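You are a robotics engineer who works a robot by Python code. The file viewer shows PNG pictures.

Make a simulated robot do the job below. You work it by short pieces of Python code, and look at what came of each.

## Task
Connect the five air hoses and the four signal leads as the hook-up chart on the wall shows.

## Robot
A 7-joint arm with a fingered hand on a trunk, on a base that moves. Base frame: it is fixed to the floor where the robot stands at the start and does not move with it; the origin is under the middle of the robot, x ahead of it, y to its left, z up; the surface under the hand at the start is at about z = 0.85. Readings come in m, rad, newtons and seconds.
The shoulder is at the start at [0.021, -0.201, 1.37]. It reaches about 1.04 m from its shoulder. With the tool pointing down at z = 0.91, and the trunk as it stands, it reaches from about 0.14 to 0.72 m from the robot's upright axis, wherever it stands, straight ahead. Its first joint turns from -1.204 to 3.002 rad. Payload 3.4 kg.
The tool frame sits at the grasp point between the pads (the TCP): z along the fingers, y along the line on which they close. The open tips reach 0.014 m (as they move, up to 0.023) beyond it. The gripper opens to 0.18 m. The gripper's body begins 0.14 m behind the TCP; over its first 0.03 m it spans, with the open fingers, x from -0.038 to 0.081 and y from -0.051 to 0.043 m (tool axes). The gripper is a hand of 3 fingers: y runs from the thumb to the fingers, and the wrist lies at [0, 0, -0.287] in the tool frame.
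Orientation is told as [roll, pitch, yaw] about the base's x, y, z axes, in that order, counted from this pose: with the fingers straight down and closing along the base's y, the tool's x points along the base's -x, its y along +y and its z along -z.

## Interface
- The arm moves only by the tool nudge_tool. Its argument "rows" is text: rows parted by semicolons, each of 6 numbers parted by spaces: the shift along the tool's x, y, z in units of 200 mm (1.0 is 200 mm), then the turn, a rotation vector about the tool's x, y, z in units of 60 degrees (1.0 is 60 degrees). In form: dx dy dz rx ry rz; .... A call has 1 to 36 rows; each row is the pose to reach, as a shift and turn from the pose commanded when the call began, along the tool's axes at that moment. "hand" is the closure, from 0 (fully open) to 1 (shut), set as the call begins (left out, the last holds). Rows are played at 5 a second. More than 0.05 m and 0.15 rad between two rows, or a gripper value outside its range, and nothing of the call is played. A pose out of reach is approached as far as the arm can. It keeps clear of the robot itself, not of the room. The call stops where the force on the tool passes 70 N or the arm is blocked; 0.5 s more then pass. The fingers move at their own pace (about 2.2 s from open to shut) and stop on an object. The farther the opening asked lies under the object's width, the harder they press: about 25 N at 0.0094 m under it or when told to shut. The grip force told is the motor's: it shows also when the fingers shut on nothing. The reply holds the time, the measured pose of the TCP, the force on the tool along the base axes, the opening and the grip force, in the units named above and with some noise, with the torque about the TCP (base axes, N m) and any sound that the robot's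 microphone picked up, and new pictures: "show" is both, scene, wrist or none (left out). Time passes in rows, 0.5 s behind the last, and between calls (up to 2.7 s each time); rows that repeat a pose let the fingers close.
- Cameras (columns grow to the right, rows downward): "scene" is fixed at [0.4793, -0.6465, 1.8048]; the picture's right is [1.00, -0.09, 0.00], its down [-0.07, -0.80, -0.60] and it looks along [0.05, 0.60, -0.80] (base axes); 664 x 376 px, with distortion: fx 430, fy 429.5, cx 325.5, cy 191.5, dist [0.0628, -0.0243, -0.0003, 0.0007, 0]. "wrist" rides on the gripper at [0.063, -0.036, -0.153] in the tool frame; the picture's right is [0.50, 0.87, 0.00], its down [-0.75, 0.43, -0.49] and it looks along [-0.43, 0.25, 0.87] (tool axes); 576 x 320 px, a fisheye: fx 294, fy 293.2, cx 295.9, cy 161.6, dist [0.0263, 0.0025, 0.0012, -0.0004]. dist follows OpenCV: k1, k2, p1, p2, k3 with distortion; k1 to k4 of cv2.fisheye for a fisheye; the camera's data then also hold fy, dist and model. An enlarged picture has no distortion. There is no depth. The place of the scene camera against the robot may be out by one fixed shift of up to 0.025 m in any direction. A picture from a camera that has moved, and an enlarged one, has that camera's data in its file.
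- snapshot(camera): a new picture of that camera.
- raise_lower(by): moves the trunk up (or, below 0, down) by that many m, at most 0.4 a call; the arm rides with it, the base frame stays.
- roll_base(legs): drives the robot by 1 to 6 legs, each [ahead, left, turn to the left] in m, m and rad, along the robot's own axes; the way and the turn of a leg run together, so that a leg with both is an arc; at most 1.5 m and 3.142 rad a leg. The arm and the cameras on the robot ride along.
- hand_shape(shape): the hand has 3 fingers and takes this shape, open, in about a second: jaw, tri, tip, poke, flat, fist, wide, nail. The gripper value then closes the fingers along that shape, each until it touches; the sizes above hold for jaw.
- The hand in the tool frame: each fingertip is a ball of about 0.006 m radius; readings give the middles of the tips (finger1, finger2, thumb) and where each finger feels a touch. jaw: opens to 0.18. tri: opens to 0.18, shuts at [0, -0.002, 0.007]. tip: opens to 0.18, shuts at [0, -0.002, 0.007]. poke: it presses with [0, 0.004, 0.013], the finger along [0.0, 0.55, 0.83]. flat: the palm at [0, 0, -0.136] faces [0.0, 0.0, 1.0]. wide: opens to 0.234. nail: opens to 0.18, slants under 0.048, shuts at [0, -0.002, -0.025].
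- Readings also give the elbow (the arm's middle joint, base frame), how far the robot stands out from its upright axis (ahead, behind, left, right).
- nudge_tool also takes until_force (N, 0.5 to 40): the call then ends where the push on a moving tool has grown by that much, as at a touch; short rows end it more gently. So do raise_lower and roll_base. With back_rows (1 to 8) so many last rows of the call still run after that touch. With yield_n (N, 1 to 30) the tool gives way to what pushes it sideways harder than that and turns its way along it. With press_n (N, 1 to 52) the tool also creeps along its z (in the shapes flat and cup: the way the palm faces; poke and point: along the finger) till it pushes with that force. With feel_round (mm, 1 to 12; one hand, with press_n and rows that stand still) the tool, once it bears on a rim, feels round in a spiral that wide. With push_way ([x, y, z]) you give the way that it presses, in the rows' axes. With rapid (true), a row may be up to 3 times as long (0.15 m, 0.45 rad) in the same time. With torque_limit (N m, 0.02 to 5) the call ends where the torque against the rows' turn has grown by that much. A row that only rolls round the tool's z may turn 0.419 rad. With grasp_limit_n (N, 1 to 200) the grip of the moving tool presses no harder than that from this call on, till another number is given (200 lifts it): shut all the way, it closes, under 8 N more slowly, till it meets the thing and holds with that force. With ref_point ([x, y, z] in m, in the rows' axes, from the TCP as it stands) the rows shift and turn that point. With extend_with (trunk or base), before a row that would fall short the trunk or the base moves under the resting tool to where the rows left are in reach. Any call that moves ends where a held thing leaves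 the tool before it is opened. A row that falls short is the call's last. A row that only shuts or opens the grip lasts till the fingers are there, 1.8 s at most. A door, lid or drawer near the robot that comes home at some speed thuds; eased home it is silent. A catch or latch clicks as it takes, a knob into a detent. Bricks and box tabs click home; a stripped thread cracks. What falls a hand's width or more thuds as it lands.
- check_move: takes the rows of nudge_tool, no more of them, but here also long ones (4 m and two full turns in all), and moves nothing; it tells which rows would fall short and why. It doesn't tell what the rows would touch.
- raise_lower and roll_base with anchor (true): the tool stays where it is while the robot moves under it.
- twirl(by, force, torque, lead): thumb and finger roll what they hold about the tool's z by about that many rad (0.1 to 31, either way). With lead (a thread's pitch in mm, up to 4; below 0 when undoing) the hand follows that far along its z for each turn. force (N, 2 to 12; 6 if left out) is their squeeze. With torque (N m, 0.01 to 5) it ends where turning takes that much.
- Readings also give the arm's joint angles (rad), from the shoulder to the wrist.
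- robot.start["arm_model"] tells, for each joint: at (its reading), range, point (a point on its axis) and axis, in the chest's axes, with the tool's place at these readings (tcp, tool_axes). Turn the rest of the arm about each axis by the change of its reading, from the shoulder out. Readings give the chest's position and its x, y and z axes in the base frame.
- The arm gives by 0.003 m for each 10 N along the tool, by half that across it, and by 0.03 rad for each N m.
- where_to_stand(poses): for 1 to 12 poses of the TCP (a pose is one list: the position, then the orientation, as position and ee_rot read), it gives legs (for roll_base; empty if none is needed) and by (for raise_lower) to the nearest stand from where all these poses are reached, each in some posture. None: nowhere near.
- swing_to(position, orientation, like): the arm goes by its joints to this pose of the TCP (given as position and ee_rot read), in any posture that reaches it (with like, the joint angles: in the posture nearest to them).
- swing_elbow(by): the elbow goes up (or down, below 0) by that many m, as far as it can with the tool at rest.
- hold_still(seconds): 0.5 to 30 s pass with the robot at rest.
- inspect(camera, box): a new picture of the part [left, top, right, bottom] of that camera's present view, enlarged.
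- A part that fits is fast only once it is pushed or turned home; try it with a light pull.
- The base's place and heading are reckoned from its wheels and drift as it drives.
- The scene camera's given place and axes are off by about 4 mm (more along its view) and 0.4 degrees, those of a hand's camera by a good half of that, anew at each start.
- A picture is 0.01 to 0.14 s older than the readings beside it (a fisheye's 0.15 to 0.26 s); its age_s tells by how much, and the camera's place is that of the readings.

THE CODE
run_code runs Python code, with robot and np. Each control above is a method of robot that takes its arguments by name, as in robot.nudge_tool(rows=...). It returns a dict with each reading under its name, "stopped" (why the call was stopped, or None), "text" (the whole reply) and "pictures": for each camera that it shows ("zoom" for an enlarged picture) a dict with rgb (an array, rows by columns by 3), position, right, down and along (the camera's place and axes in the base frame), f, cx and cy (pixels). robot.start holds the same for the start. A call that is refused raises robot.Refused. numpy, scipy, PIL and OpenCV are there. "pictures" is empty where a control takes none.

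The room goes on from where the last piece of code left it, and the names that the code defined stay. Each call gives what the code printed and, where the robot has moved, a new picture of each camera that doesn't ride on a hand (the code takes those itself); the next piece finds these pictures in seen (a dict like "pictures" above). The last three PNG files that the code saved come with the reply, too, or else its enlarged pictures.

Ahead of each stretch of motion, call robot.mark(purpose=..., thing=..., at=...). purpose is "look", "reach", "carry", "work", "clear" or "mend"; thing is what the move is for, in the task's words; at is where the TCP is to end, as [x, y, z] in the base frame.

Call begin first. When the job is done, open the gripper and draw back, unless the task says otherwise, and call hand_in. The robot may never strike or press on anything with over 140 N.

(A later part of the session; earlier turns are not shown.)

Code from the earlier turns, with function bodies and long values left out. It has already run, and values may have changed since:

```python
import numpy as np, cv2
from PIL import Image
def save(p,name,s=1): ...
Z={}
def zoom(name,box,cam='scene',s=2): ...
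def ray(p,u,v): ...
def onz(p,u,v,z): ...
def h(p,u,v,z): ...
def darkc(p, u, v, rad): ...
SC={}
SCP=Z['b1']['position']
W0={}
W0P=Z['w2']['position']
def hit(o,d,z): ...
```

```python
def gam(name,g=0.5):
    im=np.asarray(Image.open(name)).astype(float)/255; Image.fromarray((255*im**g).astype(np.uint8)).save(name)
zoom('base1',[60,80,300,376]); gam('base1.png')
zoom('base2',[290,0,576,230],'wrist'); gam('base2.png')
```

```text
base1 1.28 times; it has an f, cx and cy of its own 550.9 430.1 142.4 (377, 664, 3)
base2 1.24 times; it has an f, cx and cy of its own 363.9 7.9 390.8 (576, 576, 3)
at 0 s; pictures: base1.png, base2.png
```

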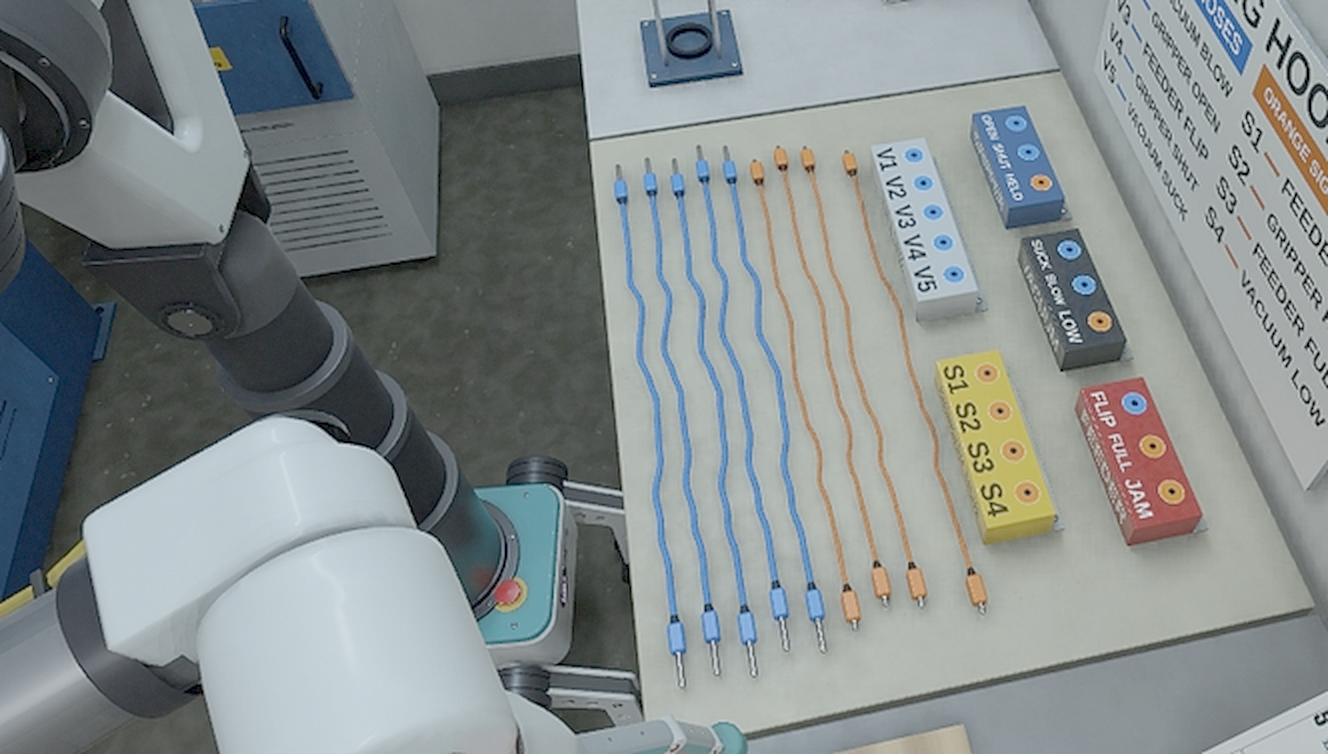

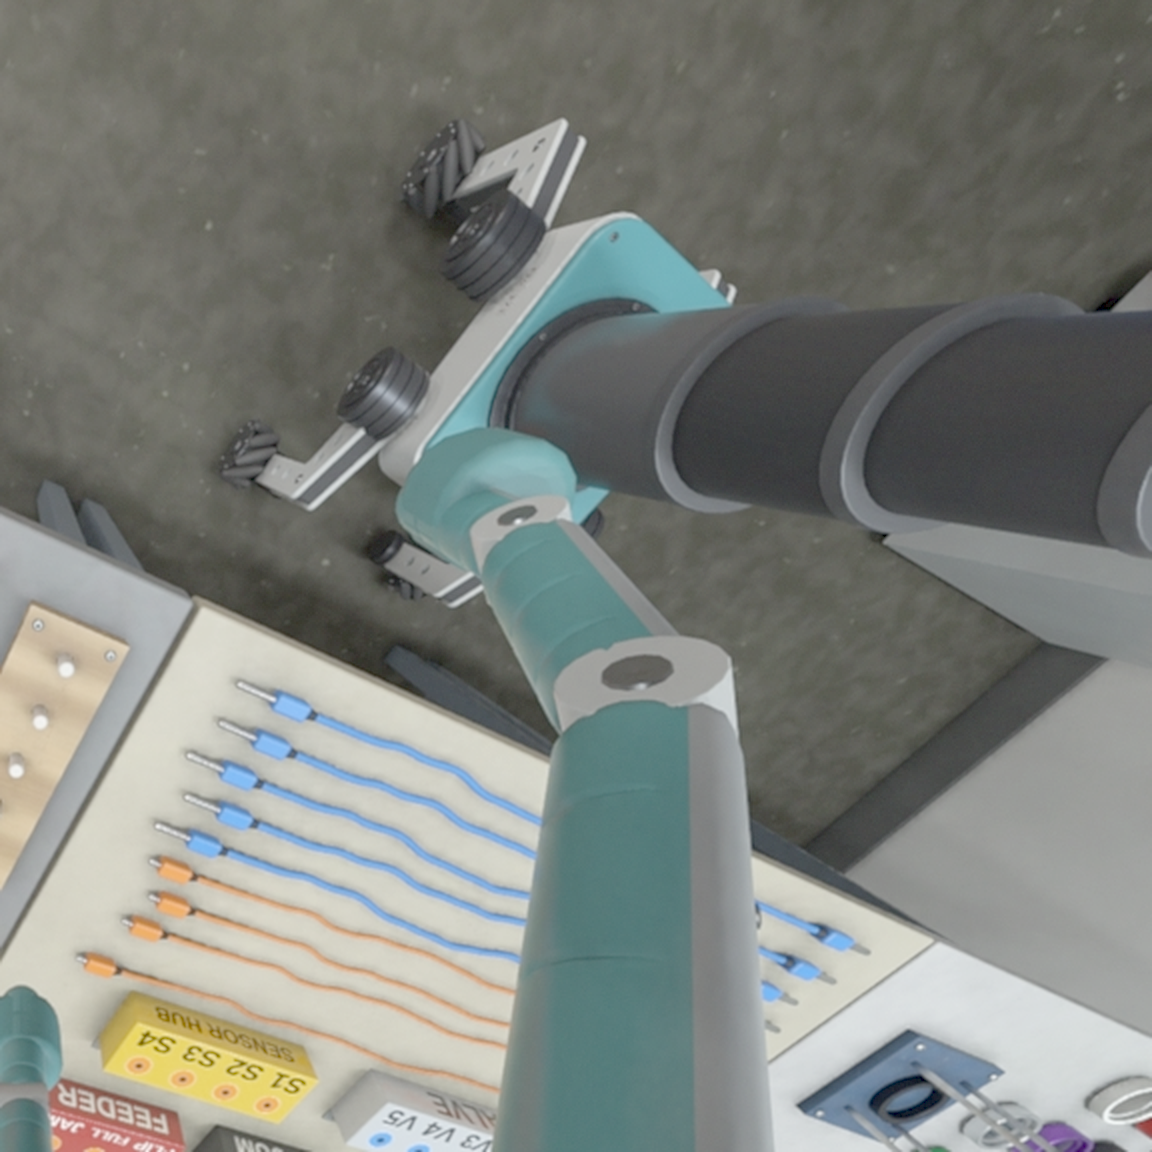

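```python
from scipy.spatial.transform import Rotation as Rot, Slerp
from scipy.optimize import least_squares
print('legs',[h(Z['base2'],u,v,0) for u,v in [(385,660),(400,645),(430,660),(40,490),(85,500)]])
print('wheels',[h(Z['base2'],u,v,0.04) for u,v in [(245,455),(400,585),(440,170)]], h(Z['base2'],315,508,0.3))
print('corners',[h(Z['base2'],u,v,0.855) for u,v in [(197,597),(935,942)]])
AM=robot.start['arm_model']
QA=np.array(AM['at']);QR=np.array(AM['range']);PT=np.array(AM['point']);AX=np.array(AM['axis']);AX/=np.linalg.norm(AX,axis=1)[:,None]
TC=np.array(AM['tcp']);TA=np.array(AM['tool_axes']).T
U,_,Vt=np.linalg.svd(TA);TA=U@Vt
R0=np.diag([-1.,1,-1])
def rpy2R(e): return Rot.from_euler('xyz',e).as_matrix()@R0
def R2rpy(R): return Rot.from_matrix(R@R0.T).as_euler('xyz')
def rv(a,t):
    K=np.array([[0,-a[2],a[1]],[a[2],0,-a[0]],[-a[1],a[0],0]]); return np.eye(3)+np.sin(t)*K+(1-np.cos(t))*K@K
def fk(q,ch):
    R=ch[1].copy();t=ch[0].copy();ps=[];axs=[]
    for i in range(7):
        ps.append(R@PT[i]+t);axs.append(R@AX[i])
        Ri=rv(AX[i],q[i]-QA[i]); t=t+R@(PT[i]-Ri@PT[i]); R=R@Ri
    return R@TC+t,R@TA,np.array(ps),np.array(axs)
def chest(r): return (np.array(r['chest position']),np.array(r['chest axes']).T)
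CH=chest(robot.start)
p,R,ps,_=fk(QA,CH);print(p,R2rpy(R),ps)
def ik(p,R,ch,q0,qref=None,n=60):
    q=q0.copy();mid=QR.mean(1);hw=(QR[:,1]-QR[:,0])/2
    for it in range(n):
        pp,RR,ps,axs=fk(q,ch)
        e=np.r_[p-pp,0.3*Rot.from_matrix(R@RR.T).as_rotvec()]
        J=np.vstack([np.cross(axs,pp-ps).T,0.3*axs.T])
        Ji=J.T@np.linalg.inv(J@J.T+1e-4*np.eye(6))
        g=-0.3*((q-mid)/hw)**5 if qref is None else 0.2*(qref-q)
        dq=Ji@e+(np.eye(7)-Ji@J)@g*(it<n-8)
        dq*=min(1,0.4/(np.abs(dq).max()+1e-9))
        q=np.clip(q+dq,QR[:,0]+0.02,QR[:,1]-0.02)
    pp,RR,ps,axs=fk(q,ch)
    return q,np.linalg.norm(p-pp)+0.3*np.linalg.norm(Rot.from_matrix(R@RR.T).as_rotvec())
def margin(q): return np.minimum(q-QR[:,0],QR[:,1]-q).min()
UP=np.array([0,0,1.])
def azv(a): return np.array([np.cos(np.radians(a)),np.sin(np.radians(a)),0])
def Rgrasp(az,th,roll=0):
    p=azv(az);t=np.radians(th)
    z=p*np.cos(t)-UP*np.sin(t); y=-(p*np.sin(t)+UP*np.cos(t))
    return np.c_[np.cross(y,z),y,z]@rv(UP,np.radians(roll))
def Rins(az,th,roll=0):
    a=azv(az);t=np.radians(th)  # th: angle between pin and tool z
    z=-UP*np.cos(t)+a*np.sin(t); y=UP*np.sin(t)+a*np.cos(t)
    return np.c_[np.cross(y,z),y,z]@rv(UP,np.radians(roll))
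rng=np.random.default_rng(0)
def best(p,R,ch,n=10):
    out=[]
    for k in range(n):
        q0=np.array([0.8,0.8,-0.5,1.5,0,0,0])+rng.normal(size=7)*[.3,.4,.5,.3,1.5,1,1.5]
        q,e=ik(np.array(p),R,ch,np.clip(q0,QR[:,0],QR[:,1]))
        if e<0.002: out.append(q)
    out.sort(key=lambda q:-margin(q)); u=[]
    for q in out:
        if all(np.abs(q-x).max()>1 for x in u): u.append(q)
    return u
for dx,dy,dz in [(0,0,0),(0,0.18,-0.08)]:
    ch=(CH[0]+[dx,dy,dz],CH[1]);print('---',dx,dy,dz)
    for nm,p,R in [('near o',[.6,-.27,.865],Rgrasp(-83,35)),('near b',[.37,-.3,.865],Rgrasp(-83,35)),('far o',[.55,.24,.865],Rgrasp(97,35)),('far b',[.3,.22,.865],Rgrasp(97,35)),('OPEN',[.77,.27,.91],Rins(7,30)),('JAM',[.82,-.21,.91],Rins(7,30)),('V5',[.66,.06,.91],Rins(7,30)),('OPEN v',[.77,.27,.91],Rins(7,0))]:
        print(nm,[(np.round(q,2).tolist(),round(margin(q),2)) for q in best(p,R,ch)])
```

```text
legs [array([0.3521, 0.2855, 0.    ]), array([0.3159, 0.2887, 0.    ]), array([0.3091, 0.3598, 0.    ]), array([ 0.4212, -0.4406,  0.    ]), array([ 0.3963, -0.3656,  0.    ])]
wheels [array([ 0.2059, -0.1848,  0.04  ]), array([0.2346, 0.1837, 0.04  ]), array([-0.2109, -0.1803,  0.04  ])] [ 0.2272 -0.1397  0.3   ]
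corners [array([ 0.3408, -0.3986,  0.855 ]), array([0.2642, 0.3184, 0.855 ])]
[ 0.3509 -0.519   1.1754] [-0.0067 -0.0002  0.0011] [[ 0.02   -0.126   1.37  ]
 [ 0.02   -0.2009  1.37  ]
 [ 0.0026 -0.3148  1.3784]
 [-0.0069 -0.5845  1.4049]
 [ 0.1071 -0.5634  1.4272]
 [ 0.3507 -0.5171  1.4626]
 [ 0.3507 -0.5175  1.4076]]
--- 0 0 0
near o [([1.37, 0.14, -2.22, 0.91, -2.02, 1.6, 2.44], np.float64(0.35)), ([0.5, -0.14, -0.39, 0.94, -0.85, -1.73, -1.31], np.float64(0.26)), ([1.17, 0.28, -1.98, 1.26, 0.85, -1.83, -0.46], np.float64(0.17)), ([0.45, -0.24, -0.01, 1.3, 1.96, 1.64, 1.39], np.float64(0.16))]
near b [([-0.15, -0.16, -0.3, 1.72, -1.16, -1.71, -1.52], np.float64(0.24)), ([-0.19, -0.21, -0.14, 2.08, 1.94, 1.68, 1.24], np.float64(0.2)), ([1.34, 0.45, -2.38, 2.07, 1.06, -1.89, 0.23], np.float64(0.12)), ([1.23, 0.49, -2.06, 1.75, -2.25, 1.97, 2.93], np.float64(0.04))]
far o [([0.95, 0.15, -1.56, 0.82, -0.85, 0.8, -1.65], np.float64(0.55)), ([0.81, 0.15, -1.14, 1.21, 1.59, -0.93, 2.06], np.float64(0.55)), ([1.47, -0.12, -2.49, 0.88, -2.66, -0.69, 1.11], np.float64(0.07))]
far b [([0.49, 0.46, -1.23, 1.67, -1.77, 0.72, -0.98], np.float64(0.84)), ([-0.01, 0.14, -0.76, 2.01, 0.84, -1.27, 2.26], np.float64(0.5)), ([1.12, 0.42, -2.18, 1.76, -0.6, -0.0, -1.64], np.float64(0.39)), ([1.39, 0.22, -2.3, 1.69, -2.08, -0.11, 0.14], np.float64(0.27))]
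OPEN []
JAM [([0.99, 0.44, -1.1, 1.11, 0.77, -1.03, 0.52], np.float64(0.84)), ([1.3, 0.48, -1.64, 0.74, -1.7, 0.75, -2.93], np.float64(0.07))]
V5 [([0.96, 0.27, -1.43, 1.58, 0.5, -1.34, 1.22], np.float64(0.67))]
OPEN v []
--- 0 0.18 -0.08
near o [([0.46, 0.03, -0.11, 1.25, -0.88, -1.63, -1.7], np.float64(0.38)), ([1.47, 0.62, -2.02, 1.25, -2.29, 1.64, 2.27], np.float64(0.36)), ([0.46, -0.14, 0.29, 1.59, 2.03, 1.48, 0.98], np.float64(0.26)), ([1.23, 0.71, -1.86, 1.54, 0.68, -1.81, -0.66], np.float64(0.19))]
near b [([-0.11, -0.02, 0.04, 1.98, -0.96, -1.61, -1.91], np.float64(0.38)), ([-0.12, -0.12, 0.32, 2.29, 2.25, 1.55, 0.83], np.float64(0.22)), ([1.31, 1.07, -1.92, 2.03, -2.5, 1.93, 2.55], np.float64(0.07))]
far o [([0.92, 0.57, -1.3, 1.2, -1.02, 1.0, -1.53], np.float64(0.97)), ([0.66, 0.46, -0.76, 1.58, 1.58, -1.26, 2.09], np.float64(0.75)), ([1.72, 0.26, -2.55, 1.28, -2.69, -0.76, 0.99], np.float64(0.02))]
far b [([0.39, 0.92, -1.02, 1.98, -1.46, 0.82, -1.19], np.float64(0.53)), ([-0.03, 0.62, -0.51, 2.36, 1.27, -1.27, 2.31], np.float64(0.15))]
OPEN [([1.24, 0.09, -1.49, 1.19, 0.79, -1.22, 1.08], np.float64(0.49)), ([1.49, 0.05, -1.75, 0.83, -1.89, 0.98, -2.33], np.float64(0.46))]
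JAM [([1.18, 0.72, -1.22, 1.09, 1.15, -1.0, 0.25], np.float64(1.01)), ([0.94, 0.2, 0.06, 0.92, 0.23, -1.37, -0.29], np.float64(0.6)), ([1.34, 0.7, -1.5, 0.66, -1.51, 0.87, 2.92], np.float64(0.08))]
V5 [([1.52, 0.7, -1.77, 1.61, -2.06, 1.0, -2.17], np.float64(0.8)), ([1.03, 0.7, -1.33, 1.91, 0.69, -1.33, 1.09], np.float64(0.6))]
OPEN v []
at 0 s; pictures: none, as the robot has not moved
```

```python
poses=[([.6,-.27,.865],Rgrasp(-83,35)),([.37,-.3,.865],Rgrasp(-83,35)),([.55,.24,.865],Rgrasp(97,35)),([.3,.22,.865],Rgrasp(97,35)),([.77,.27,.91],Rins(7,30)),([.77,.27,.99],Rins(7,25)),([.82,-.21,.91],Rins(7,30)),([.66,.06,.91],Rins(7,30))]
r=robot.where_to_stand(poses=[list(map(float,p))+list(map(float,R2rpy(R))) for p,R in poses]);print(r)
for dx,dy,dz in [(0,0.18,-0.05),(0,0.2,-0.08),(0,0.2,-0.12)]:
    ch=(CH[0]+[dx,dy,dz],CH[1]);print('---',dx,dy,dz)
    for nm,p,R in [('near b',[.37,-.3,.865],Rgrasp(-83,35)),('far b',[.3,.22,.865],Rgrasp(97,35))]+[('OPEN%d'%t,[.77,.27,.94],Rins(15,t)) for t in (25,15,10)]+[('JAM%d'%t,[.82,-.21,.94],Rins(-10,t)) for t in (25,15,10)]:
        print(nm,[(np.round(q,2).tolist(),round(margin(q),2),np.round(fk(q,ch)[2][3],2).tolist()) for q in best(p,R,ch) if q[5]<0][:2])
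```

```text
{'stopped': None, 'text': 'legs: [[0.075, 0.15, 0.0], [0.0, 0.0, 0.262]]\nby: 0.0', 'legs': [[0.075, 0.15, 0.0], [0.0, 0.0, 0.262]], 'by': 0.0, 'pictures': {}}
--- 0 0.18 -0.05
near b [([-0.14, 0.03, -0.0, 1.92, -0.93, -1.6, -1.8], np.float64(0.41), [-0.0, -0.03, 0.93])]
far b [([-0.02, 0.65, -0.56, 2.3, 1.26, -1.2, 2.25], np.float64(0.22), [0.04, -0.24, 1.0])]
OPEN25 [([1.28, 0.08, -1.47, 1.12, 0.95, -1.2, 0.84], np.float64(0.48), [0.39, -0.02, 1.21])]
OPEN15 [([1.37, -0.09, -1.5, 0.76, 1.21, -1.27, 0.62], np.float64(0.31), [0.39, 0.05, 1.24])]
OPEN10 []
JAM25 [([1.2, 0.61, -1.19, 1.0, 1.0, -1.16, 0.56], np.float64(0.85), [0.33, -0.22, 1.21]), ([1.01, 0.14, 0.04, 0.79, 0.02, -1.38, 0.04], np.float64(0.54), [0.36, -0.08, 1.15])]
JAM15 [([1.4, 0.32, -1.4, 0.35, 1.35, -1.2, 0.22], np.float64(0.32), [0.39, -0.11, 1.26])]
JAM10 []
--- 0 0.2 -0.08
near b [([-0.1, 0.01, 0.07, 1.98, -0.92, -1.6, -1.92], np.float64(0.41), [0.01, -0.01, 0.9])]
far b [([-0.02, 0.71, -0.5, 2.36, 1.33, -1.21, 2.29], np.float64(0.15), [0.04, -0.24, 0.99]), ([1.68, 0.81, -2.45, 2.34, 2.18, -0.02, 1.95], np.float64(0.12), [0.3, -0.27, 1.3])]
OPEN25 [([1.31, 0.14, -1.45, 1.2, 0.98, -1.25, 0.84], np.float64(0.54), [0.39, -0.02, 1.19])]
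OPEN15 [([1.41, -0.01, -1.51, 0.88, 1.25, -1.31, 0.66], np.float64(0.39), [0.4, 0.04, 1.23])]
OPEN10 [([1.44, -0.17, -1.5, 0.55, 1.35, -1.35, 0.47], np.float64(0.23), [0.39, 0.1, 1.24])]
JAM25 [([1.37, 0.68, -1.48, 1.02, 1.22, -1.09, 0.59], np.float64(0.92), [0.33, -0.22, 1.23]), ([1.07, 0.15, 0.1, 0.78, -0.01, -1.41, -0.01], np.float64(0.55), [0.37, -0.06, 1.13])]
JAM15 [([1.46, 0.34, -1.51, 0.35, 1.46, -1.22, 0.19], np.float64(0.32), [0.39, -0.1, 1.25])]
JAM10 []
--- 0 0.2 -0.12
near b [([-0.05, -0.02, 0.09, 2.05, -0.95, -1.64, -2.04], np.float64(0.36), [0.03, 0.0, 0.86])]
far b [([0.19, 0.92, -0.7, 2.44, 1.41, -1.02, 2.42], np.float64(0.07), [0.09, -0.29, 1.01])]
OPEN25 [([1.43, 0.16, -1.53, 1.24, 1.1, -1.25, 0.88], np.float64(0.56), [0.4, -0.03, 1.19])]
OPEN15 [([1.47, 0.0, -1.51, 0.91, 1.29, -1.35, 0.67], np.float64(0.4), [0.4, 0.03, 1.21])]
OPEN10 [([1.49, -0.15, -1.48, 0.61, 1.36, -1.41, 0.49], np.float64(0.25), [0.4, 0.09, 1.22])]
JAM25 [([1.34, 0.67, -1.29, 1.04, 1.12, -1.22, 0.55], np.float64(0.79), [0.33, -0.22, 1.18])]
JAM15 [([1.47, 0.38, -1.31, 0.43, 1.27, -1.32, 0.22], np.float64(0.4), [0.39, -0.11, 1.22])]
JAM10 []
at 0 s; pictures: scene
```

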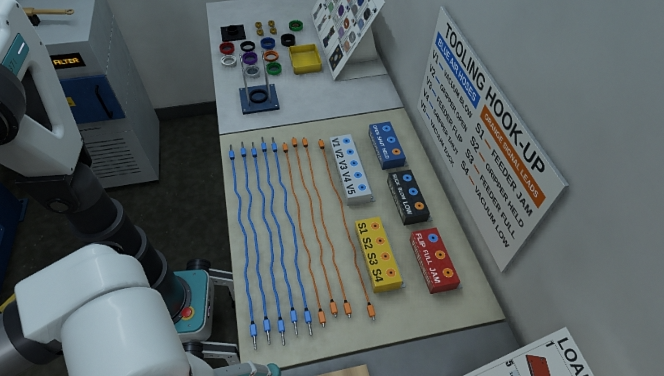

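```python
def stand(dx,dy,a,dz=0):
    Rz=rv(UP,np.radians(a)); return (Rz@CH[0]+[dx,dy,dz],Rz@CH[1])
for st in [(0.03,0.17,10),(0.04,0.19,12),(0.03,0.2,15)]:
    ch=stand(*st);print('---',st)
    for nm,p,R,q0 in [('near b',[.37,-.3,.865],Rgrasp(-83,35),[0,.2,0,1.9,-.9,-1.6,-1.8]),('near o',[.6,-.27,.865],Rgrasp(-83,35),[0.4,.2,0,1.3,-.9,-1.6,-1.8]),('far b',[.3,.22,.865],Rgrasp(97,35),[0,.6,-.5,2.3,1.3,-1.2,2.2]),('far o',[.55,.24,.865],Rgrasp(97,35),[0.6,.6,-.5,1.5,1.3,-1.2,2.2])]+[('OPEN%d'%t,[.77,.27,.94],Rins(15,t),[1.3,.1,-1.4,1.1,1,-1.2,.8]) for t in (30,15,5)]+[('JAM%d'%t,[.82,-.21,.94],Rins(-10,t),[1.3,.5,-1.4,1.1,1,-1.2,.8]) for t in (30,15,5)]:
        q,e=ik(np.array(p),R,ch,np.array(q0,float)); print(nm,np.round(q,2),round(e,3),round(margin(q),2),np.round(fk(q,ch)[2][3],2))
```

```text
--- (0.03, 0.17, 10)
near b [-0.35 -0.    0.13  1.95 -0.91 -1.53 -1.63] 0.0 0.4 [-0.01 -0.05  1.  ]
near o [ 0.26  0.02  0.13  1.31 -0.97 -1.51 -1.62] 0.0 0.42 [ 0.21 -0.01  1.01]
far b [-0.33  0.61 -0.39  2.3   1.15 -1.09  2.15] 0.0 0.21 [ 0.04 -0.24  1.06]
far o [ 0.41  0.59 -0.65  1.65  1.53 -1.12  2.03] 0.0 0.86 [ 0.27 -0.19  1.08]
OPEN30 [ 1.07  0.36 -1.38  1.43  0.65 -1.23  1.05] 0.0 0.76 [ 0.43 -0.07  1.2 ]
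OPEN15 [ 1.24  0.24 -1.45  1.16  1.06 -1.3   0.87] 0.0 0.64 [ 0.45 -0.02  1.25]
OPEN5 [ 1.31  0.06 -1.46  0.79  1.26 -1.38  0.65] 0.0 0.47 [0.45 0.05 1.27]
JAM30 [ 0.94  0.99 -1.17  1.41  0.86 -1.01  0.88] 0.0 1.0 [ 0.33 -0.29  1.24]
JAM15 [ 1.14  0.84 -1.24  1.09  1.17 -1.22  0.6 ] 0.0 0.79 [ 0.38 -0.24  1.26]
JAM5 [ 1.26  0.61 -1.26  0.62  1.29 -1.36  0.33] 0.0 0.58 [ 0.43 -0.16  1.28]
--- (0.04, 0.19, 12)
near b [-0.4   0.01  0.2   1.97 -0.87 -1.51 -1.63] 0.0 0.41 [-0.01 -0.04  1.  ]
near o [ 0.22  0.04  0.2   1.37 -0.96 -1.49 -1.65] 0.0 0.44 [ 0.22 -0.    1.  ]
far b [-0.42  0.7  -0.35  2.34  1.19 -1.01  2.14] 0.0 0.18 [ 0.06 -0.26  1.08]
far o [ 0.33  0.66 -0.59  1.72  1.56 -1.1   2.02] 0.0 0.8 [ 0.27 -0.19  1.08]
OPEN30 [ 1.04  0.46 -1.37  1.54  0.64 -1.24  1.08] 0.0 0.77 [ 0.44 -0.08  1.19]
OPEN15 [ 1.23  0.36 -1.46  1.3   1.05 -1.31  0.92] 0.0 0.69 [ 0.47 -0.03  1.25]
OPEN5 [ 1.3   0.23 -1.48  1.02  1.27 -1.39  0.75] 0.0 0.62 [0.47 0.02 1.27]
JAM30 [ 0.89  1.09 -1.16  1.46  0.88 -0.97  0.89] 0.0 1.03 [ 0.33 -0.29  1.25]
JAM15 [ 1.1   0.95 -1.23  1.16  1.19 -1.21  0.61] 0.0 0.8 [ 0.38 -0.24  1.27]
JAM5 [ 1.23  0.76 -1.27  0.77  1.32 -1.36  0.38] 0.0 0.65 [ 0.43 -0.18  1.28]
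--- (0.03, 0.2, 15)
near b [-0.4   0.01  0.26  1.97 -0.84 -1.5  -1.63] 0.0 0.41 [-0.01 -0.03  1.  ]
near o [ 0.22  0.06  0.27  1.37 -0.95 -1.46 -1.67] 0.0 0.46 [0.22 0.01 1.  ]
far b [-0.47  0.74 -0.28  2.34  1.24 -0.95  2.12] 0.0 0.17 [ 0.07 -0.26  1.1 ]
far o [ 0.29  0.71 -0.52  1.72  1.59 -1.1   2.  ] 0.0 0.8 [ 0.27 -0.19  1.09]
OPEN30 [ 1.03  0.54 -1.35  1.57  0.65 -1.23  1.08] 0.0 0.78 [ 0.44 -0.08  1.2 ]
OPEN15 [ 1.22  0.44 -1.44  1.33  1.06 -1.31  0.92] 0.0 0.7 [ 0.47 -0.03  1.25]
OPEN5 [ 1.3   0.32 -1.47  1.06  1.28 -1.39  0.75] 0.0 0.62 [0.47 0.02 1.27]
JAM30 [ 0.87  1.16 -1.14  1.45  0.92 -0.94  0.88] 0.0 1.07 [ 0.33 -0.28  1.26]
JAM15 [ 1.08  1.   -1.2   1.14  1.22 -1.19  0.58] 0.0 0.82 [ 0.38 -0.23  1.27]
JAM5 [ 1.22  0.8  -1.24  0.72  1.33 -1.35  0.34] 0.0 0.66 [ 0.43 -0.16  1.28]
at 0 s; pictures: none, as the robot has not moved
```

```python
robot.mark(purpose='reach',thing='signal lead',at=[0.469,-0.288,1.171])
r=robot.roll_base(legs=[[0.045,0.167,0.175]]);print(r['text'])
LAST=r
r2=robot.snapshot(camera='wrist');save(r2['pictures']['wrist'],'w.png',2);print(r2['text'])
```

```text
time: 2.1
position: [0.4681, -0.2829, 1.1732]
ee_rot: [-0.002, 0.001, 0.173]
force: [0.0, 0.1, -0.2]
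torque: [-0.04, 0.01, 0.01]
width: 0.18
gripper_force: 0.1
shape: jaw
fingertips: [[0.0829, 0.0478, 0.0077], [-0.0828, 0.0483, 0.0073], [-0.0003, -0.0969, 0.0068]]
joint angles: [1.126, 1.738, -0.904, 2.159, 1.751, -1.721, -1.114]
elbow: [0.1249, -0.4024, 1.4024]
trunk travel left (down, up): [-0.476, 0.066]
robot x, y, heading: [0.0271, 0.1754, 0.174]
stands out: [0.445, 0.278, 0.265, 0.666]
chest position: [0.0338, 0.1667, 1.3694]
chest axes: [[0.985, 0.1723, -0.0034], [-0.1723, 0.985, 0.0057], [0.0044, -0.0051, 1.0]]
taken
at 2 s; pictures: scene, w.png
```

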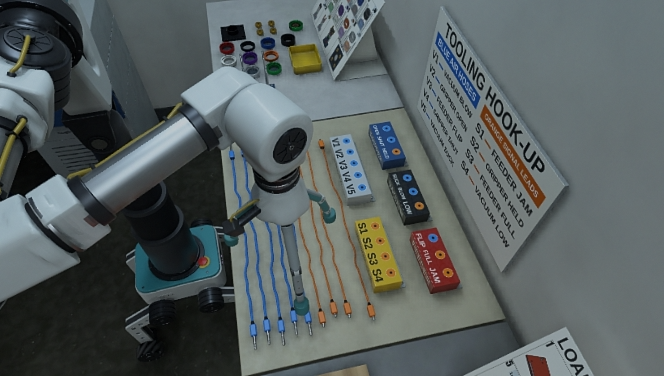

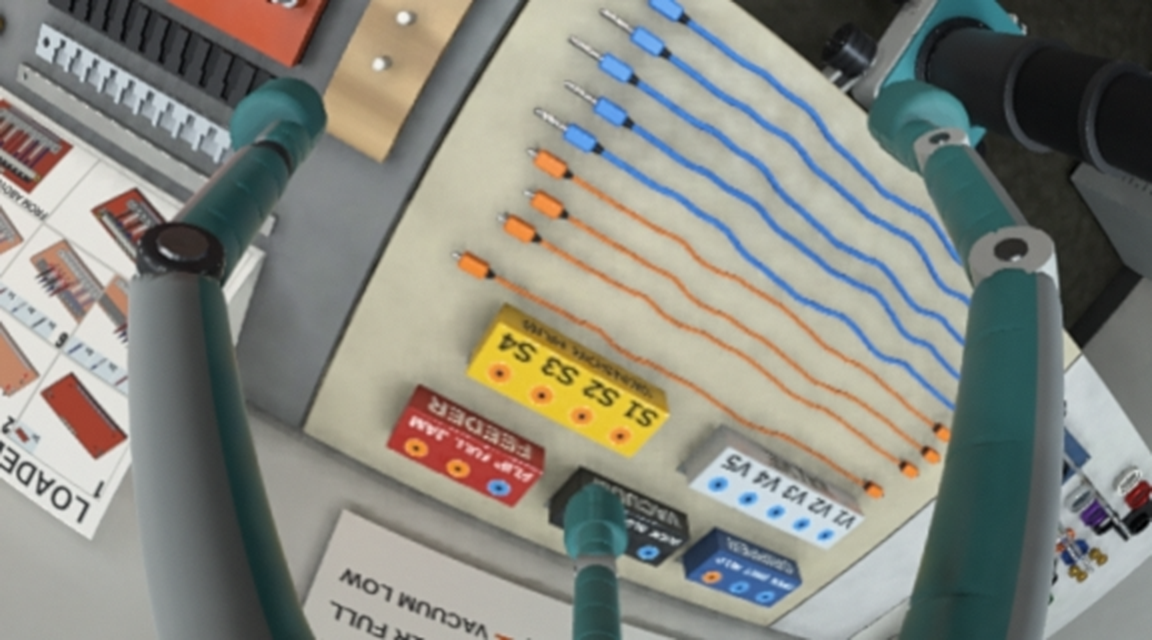

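```python
RAW={'scene':robot.start['pictures']['scene']}
def proj(p,X):
    X=np.atleast_2d(X)-p['position'];x,y,z=X@p['right'],X@p['down'],X@p['along']
    a,b=x/z,y/z;m=p.get('model')
    if m=='fisheye':
        rr=np.hypot(x,y);t=np.arctan2(rr,z);k=p['dist'];td=t*(1+k[0]*t**2+k[1]*t**4+k[2]*t**6+k[3]*t**8);a,b=x/rr*td,y/rr*td
    elif m=='radial':
        k=p['dist'];r2=a*a+b*b;s=1+k[0]*r2+k[1]*r2**2+k[4]*r2**3
        a,b=a*s+2*k[2]*a*b+k[3]*(r2+2*a*a),b*s+k[2]*(r2+2*b*b)+2*k[3]*a*b
    return np.c_[p['cx']+p['f']*a,p['cy']+p.get('fy',p['f'])*b]
for i in range(5):
    p=robot.snapshot(camera='wrist')['pictures']['wrist'];print(p['position'],p['along'],p['right'])
zoom('w1',[190,150,345,260],'wrist',1.5);zoom('w2',[300,205,440,310],'wrist',1.5);zoom('h1',[215,165,345,325]);
print(Z['w1']['position'],Z['w1']['along'],Z['w2']['position'],Z['w2']['along'])
```

```text
[ 0.4124 -0.3296  1.3264] [ 0.3765  0.3152 -0.8711] [-0.643   0.7658 -0.0009]
[ 0.4124 -0.3296  1.3264] [ 0.3765  0.3152 -0.8711] [-0.643   0.7658 -0.0009]
[ 0.4124 -0.3296  1.3264] [ 0.3765  0.3152 -0.8711] [-0.643   0.7658 -0.0009]
[ 0.4124 -0.3296  1.3264] [ 0.3765  0.3152 -0.8711] [-0.643   0.7658 -0.0009]
[ 0.4124 -0.3296  1.3264] [ 0.3765  0.3152 -0.8711] [-0.643   0.7658 -0.0009]
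w1 3.47 times; it has an f, cx and cy of its own 1020.8 397.5 123.6 (576, 576, 3)
w2 3.46 times; it has an f, cx and cy of its own 1016.8 -14.3 -92.7 (576, 576, 3)
h1 2.36 times; it has an f, cx and cy of its own 1016.4 439.1 62.5 (377, 664, 3)
[ 0.4124 -0.3296  1.3264] [ 0.3765  0.3152 -0.8711] [ 0.4124 -0.3296  1.3264] [ 0.3765  0.3152 -0.8711]
at 2 s; pictures: w1.png, w2.png, h1.png
```

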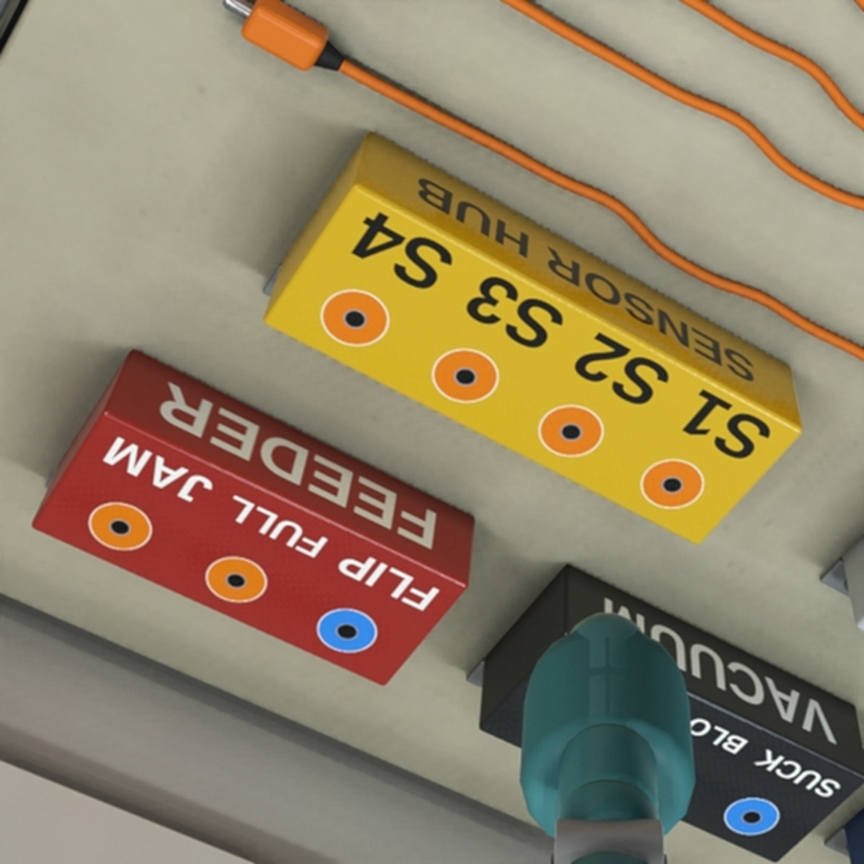

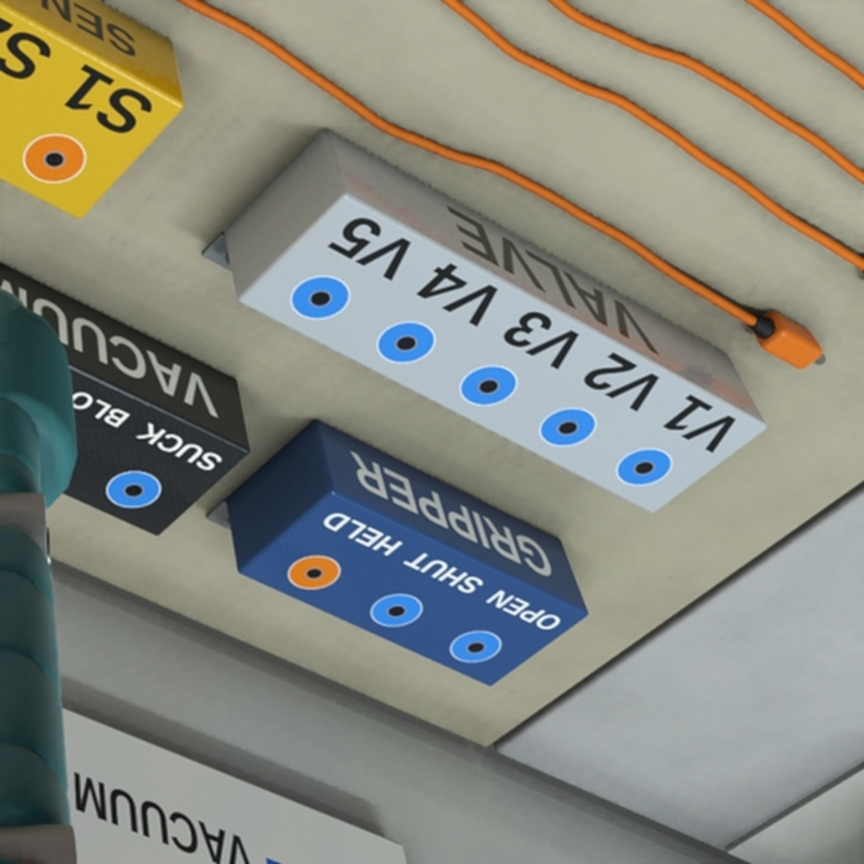

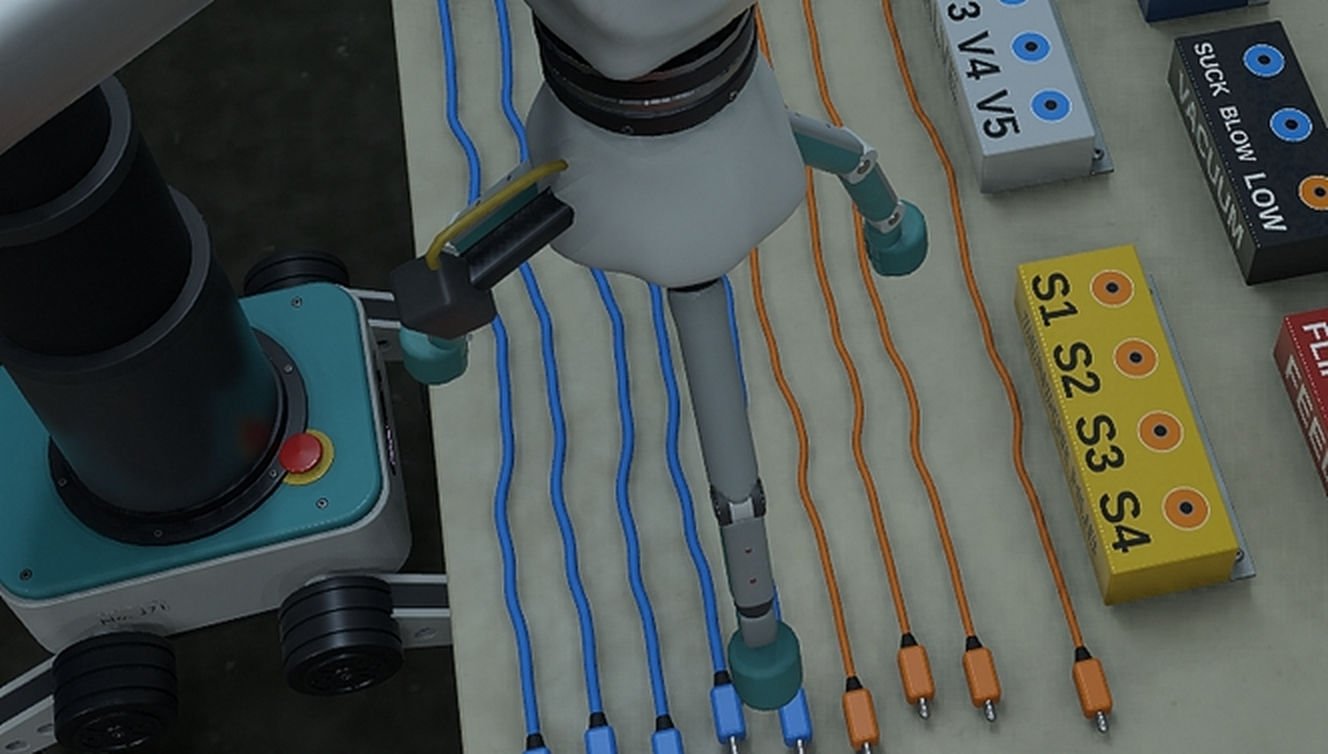

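```python
def camR(p): 
    M=np.c_[p['right'],p['down'],p['along']];U,_,Vt=np.linalg.svd(M);return U@Vt
OBS=[]  # (name, cam, view id, nominal cam pos, nominal cam R, ray in cam axes)
def addobs(n,cam,vid,p,u,v):
    d=np.array([(u-p['cx'])/p['f'],(v-p['cy'])/p['f'],1]);OBS.append((n,cam,vid,p['position'].copy(),camR(p),d/np.linalg.norm(d)))
RS=camR(Z['b1'])
for n,d in SC.items(): OBS.append((n,'scene','s',SCP.copy(),RS,RS.T@d))
for z,dd in dict(w1=dict(S4=(355,318),S3=(465,376),S2=(571,431),S1=(672,484),JAM=(120,526),FULL=(235,580),FLIP=(347,631),SUCK=(751,817)),
   w2=dict(V5=(320,298),V4=(406,343),V3=(488,386),V2=(567,427),V1=(644,468),HELD=(314,573),SHUT=(396,610),OPEN=(475,647))).items():
    for n,(u,v) in dd.items():
        a,b=darkc(Z[z],u/1.5,v/1.5,10);addobs(n,'wrist','v1',Z[z],a,b)
names=list(SC)
def fit(verbose=True):
    global SOCK,SOFF,WOFF,XF
    vids=sorted({o[2] for o in OBS if o[1]=='wrist'})
    def unpack(x):
        S={n:np.r_[x[2*i:2*i+2],x[36]] for i,n in enumerate(names)}
        return S,x[37:43],x[43:49],{v:x[49+6*i:55+6*i] for i,v in enumerate(vids)}
    def res(x):
        S,so,wo,vo=unpack(x);out=[]
        Rs=Rot.from_rotvec(so[3:]).as_matrix();Rv={v:Rot.from_rotvec(wo[3:]+vo[v][3:]).as_matrix() for v in vids}
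        for n,cam,vid,P,R,d in OBS:
            if cam=='scene': P2=P+so[:3];R2=R@Rs;s=1.5e-4
            else: P2=P+R@(wo[:3]+vo[vid][:3]);R2=R@Rv[vid];s=5e-4
            e=R2.T@(S[n]-P2);e/=np.linalg.norm(e);out+=list((e-d)[:2]/s)
        out+=list(so[:3]/0.015)+list(so[3:]/0.005)+list(wo[:3]/0.002)+list(wo[3:]/0.003)
        for v in vids: out+=list(vo[v][:3]/0.0003)+list(vo[v][3:]/0.001)
        return np.array(out)
    x0=np.r_[np.concatenate([hit(SCP,SC[n],0.885)[:2]+[0.02,0.01] for n in names]),0.89,np.zeros(12+6*len(vids))]
    s=least_squares(res,x0,x_scale=0.001,loss='soft_l1',f_scale=2);S,so,wo,vo=unpack(s.x)
    sd=np.sqrt(np.diag(np.linalg.inv(s.jac.T@s.jac)))
    SOCK,SOFF,WOFF=S,so,wo
    if verbose:
        print('cost',s.cost,len(s.fun),'z',s.x[36],sd[36],'sd xy',sd[:2]);print('scene',so,sd[37:43]);print('wrist',wo,sd[43:49])
        for v in vids: print(v,vo[v])
        print('pitch',np.linalg.norm(S['V1']-S['V5'])/4,np.linalg.norm(S['S1']-S['S4'])/3,np.linalg.norm(S['OPEN']-S['HELD'])/2,np.linalg.norm(S['FLIP']-S['JAM'])/2)
    return s
s=fit();print(SOCK)
def corr(p):
    q=dict(p);R=camR(p)
    if np.linalg.norm(p['position']-SCP)<1e-3: q['position']=p['position']+SOFF[:3];R=R@Rot.from_rotvec(SOFF[3:]).as_matrix()
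    else: q['position']=p['position']+R@WOFF[:3];R=R@Rot.from_rotvec(WOFF[3:]).as_matrix()
    q['right'],q['down'],q['along']=R.T;return q
# fingertips projected into the scene zoom
P=np.array(LAST['position']);R=rpy2R(LAST['ee_rot'])
print((proj(corr(Z['h1']),P+np.array(LAST['fingertips'])@R.T)+.5)*2, (proj(corr(Z['w1']),P+np.array(LAST['fingertips'])@R.T)+.5)*1.5)
```

```text
cost 2.3807920108927503 86 z 0.9001126610914092 0.012235023758371915 sd xy [0.0068 0.0157]
scene [0.0141 0.012  0.0049 0.0009 0.005  0.0054] [0.0045 0.0089 0.0133 0.0035 0.0037 0.0032]
wrist [-0.     -0.0003 -0.0001  0.0003  0.0008 -0.0021] [0.002  0.002  0.002  0.0023 0.0024 0.0027]
v1 [-0.     -0.     -0.      0.      0.0001 -0.0002]
pitch 0.043285931320646724 0.04333250618043937 0.04722283364324095 0.04729206883988248
{'V1': array([0.6383, 0.2198, 0.9001]), 'V2': array([0.6433, 0.1767, 0.9001]), 'V3': array([0.6483, 0.1337, 0.9001]), 'V4': array([0.6533, 0.0907, 0.9001]), 'OPEN': array([0.7625, 0.2588, 0.9001]), 'SHUT': array([0.768 , 0.2119, 0.9001]), 'HELD': array([0.7735, 0.165 , 0.9001]), 'V5': array([0.6583, 0.0478, 0.9001]), 'SUCK': array([0.7848, 0.0682, 0.9001]), 'BLOW': array([0.7903, 0.0212, 0.9001]), 'LOW': array([ 0.7958, -0.0257,  0.9001]), 'S1': array([ 0.6726, -0.0753,  0.9001]), 'S2': array([ 0.6776, -0.1183,  0.9001]), 'S3': array([ 0.6827, -0.1614,  0.9001]), 'S4': array([ 0.6877, -0.2044,  0.9001]), 'FLIP': array([ 0.807 , -0.1223,  0.9001]), 'FULL': array([ 0.8124, -0.1693,  0.9001]), 'JAM': array([ 0.8179, -0.2162,  0.9001])}
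[[459.1218 370.1871]
 [897.8102 266.2767]
 [776.4855 680.302 ]] [[1430.4496 -383.4392]
 [ 597.0614  655.4741]
 [-252.3735 -392.3623]]
at 2 s; pictures: none, as the robot has not moved
```

```python
from math import comb
def pose(r=None):
    r=r or LAST; return np.array(r['position']),rpy2R(r['ee_rot'])
CMD=list(pose())
LOG=[]
def sstep(s,a,b):
    t=np.clip((s-a)/(b-a),0,1);return t*t*(3-2*t)
def path(P,Rs,win=(0,1),v=0.04,w=0.13,ramp=3,Rfun=None):
    # P: Bezier control points (first = start); Rs: list of orientations (first = start)
    P=np.array(P,float);n=len(P)-1;s=np.linspace(0,1,401)
    pos=sum(comb(n,i)*(s**i*(1-s)**(n-i))[:,None]*P[i] for i in range(n+1))
    u=np.clip((s-win[0])/(win[1]-win[0]),0,1) if win==(0,1) else sstep(s,*win)
    if Rfun is None:
        rr=Rot.from_matrix(np.array(Rs));a=np.r_[0,np.cumsum((rr[1:]*rr[:-1].inv()).magnitude()+1e-9)]
        rot=Slerp(a/a[-1],rr)(u)
    else: rot=Rot.from_matrix(np.array([Rfun(x) for x in u]))
    return timeit(pos,rot,v,w,ramp)
def timeit(pos,rot,v=0.04,w=0.13,ramp=3):
    dl=np.maximum(np.linalg.norm(np.diff(pos,axis=0),axis=1)/v,(rot[1:]*rot[:-1].inv()).magnitude()/w)+1e-9
    L=np.r_[0,np.cumsum(dl)];N=max(1,int(np.ceil(L[-1]+ramp-1)))
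    k=np.arange(N)+1.;sp=np.minimum(1,np.minimum(k,N+1-k)/max(ramp,1))
    while sp.sum()<L[-1]:
        N+=1;k=np.arange(N)+1.;sp=np.minimum(1,np.minimum(k,N+1-k)/max(ramp,1))
    l=np.clip(np.cumsum(sp)/sp.sum()*L[-1],0,L[-1]);sl=Slerp(L,rot)(l)
    return [(np.array([np.interp(x,L,pos[:,j]) for j in range(3)]),sl[i].as_matrix()) for i,x in enumerate(l)]
def torows(ps,start=None):
    # ps are wanted measured poses; start is the measured pose that the present command gives
    p0,R0_=start or pose();rows=[];prev=np.zeros(3);cm=[]
    for p,R in ps:
        d=CMD[1].T@(p-p0);dR=R@R0_.T;r_=Rot.from_matrix(CMD[1].T@dR@CMD[1]).as_rotvec()
        nr=np.linalg.norm(r_)
        if nr>1e-6:
            alt=r_*(nr-2*np.pi)/nr
            if np.linalg.norm(alt-prev)<np.linalg.norm(r_-prev): r_=alt
        prev=r_;rows.append(' '.join('%.5f'%x for x in np.r_[d/0.2,r_/(np.pi/3)]));cm.append([CMD[0]+p-p0,dR@CMD[1]])
    return '; '.join(rows),cm
def brief(r):
    keep=[l for l in r['text'].split('\n') if not l.startswith(('trunk travel','robot x','stands out','chest','shape','elbow'))]
    print(' | '.join(keep))
def play(ps,quiet=False,start=None,**kw):
    global LAST,CMD
    rows,cm=torows(ps,start);r=robot.nudge_tool(rows=rows,**kw);LAST=r;LOG.append(r)
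    if r['stopped'] or 'press_n' in kw or 'yield_n' in kw: CMD=list(pose())
    else: CMD=cm[-1]
    if not quiet: brief(r);print('  n',len(ps),'err',(pose()[0]-ps[-1][0])*1000,np.degrees(Rot.from_matrix(pose()[1]@ps[-1][1].T).as_rotvec()),'stopped',r['stopped'])
    return r
def chk(ps): print(len(ps),robot.check_move(rows=torows(ps)[0])['text'])
p0,Ra=pose()
ps=path([p0,[0.56,-0.24,1.08],[0.59,-0.24,0.975]],[Ra,Rgrasp(-83,45)],v=0.03,w=0.1)
chk(ps)
```

```text
11 every row is in reach
fingertips at the last pose, as now bent (base frame): [[0.503, -0.221, 0.936], [0.668, -0.201, 0.937], [0.598, -0.312, 1.038]]
at 2 s; pictures: scene
```

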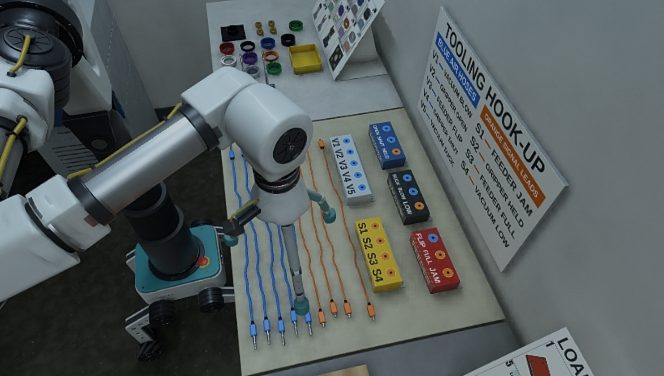

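```python
zoom('v1plugs',[215,60,305,150],'wrist');zoom('nearo',[305,285,395,335]);
robot.mark(purpose='reach',thing='signal lead',at=[0.59,-0.24,0.975])
r=play(ps,hand=0.85,show='wrist');save(r['pictures']['wrist'],'w.png',2);print(r['elbow'])
```

```text
v1plugs 5.95 times; it has an f, cx and cy of its own 1749.3 516.0 645.3 (576, 576, 3)
nearo 7.41 times; it has an f, cx and cy of its own 3186.2 151.2 -685.7 (377, 664, 3)
time: 5.6 | position: [0.5892, -0.2403, 0.9748] | ee_rot: [-0.789, -0.001, 0.125] | force: [-1.2, -0.1, 0.5] | torque: [-0.04, -0.01, 0.01] | width: 0.0268 | gripper_force: 0.1 | fingertips: [[0.0175, 0.0093, 0.0066], [-0.0161, 0.0088, 0.0063], [-0.0001, -0.02, 0.007]] | joint angles: [0.895, 1.033, -1.328, 1.934, 0.651, -2.012, -0.679] | joints allow a turn about the tool's z of: [3.665, -2.443]
  n 11 err [-0.8 -0.3 -0.2] [-0.1977 -0.0823  0.1619] stopped None
[0.317, -0.2997, 1.236]
at 6 s; pictures: scene, v1plugs.png, nearo.png, w.png
```

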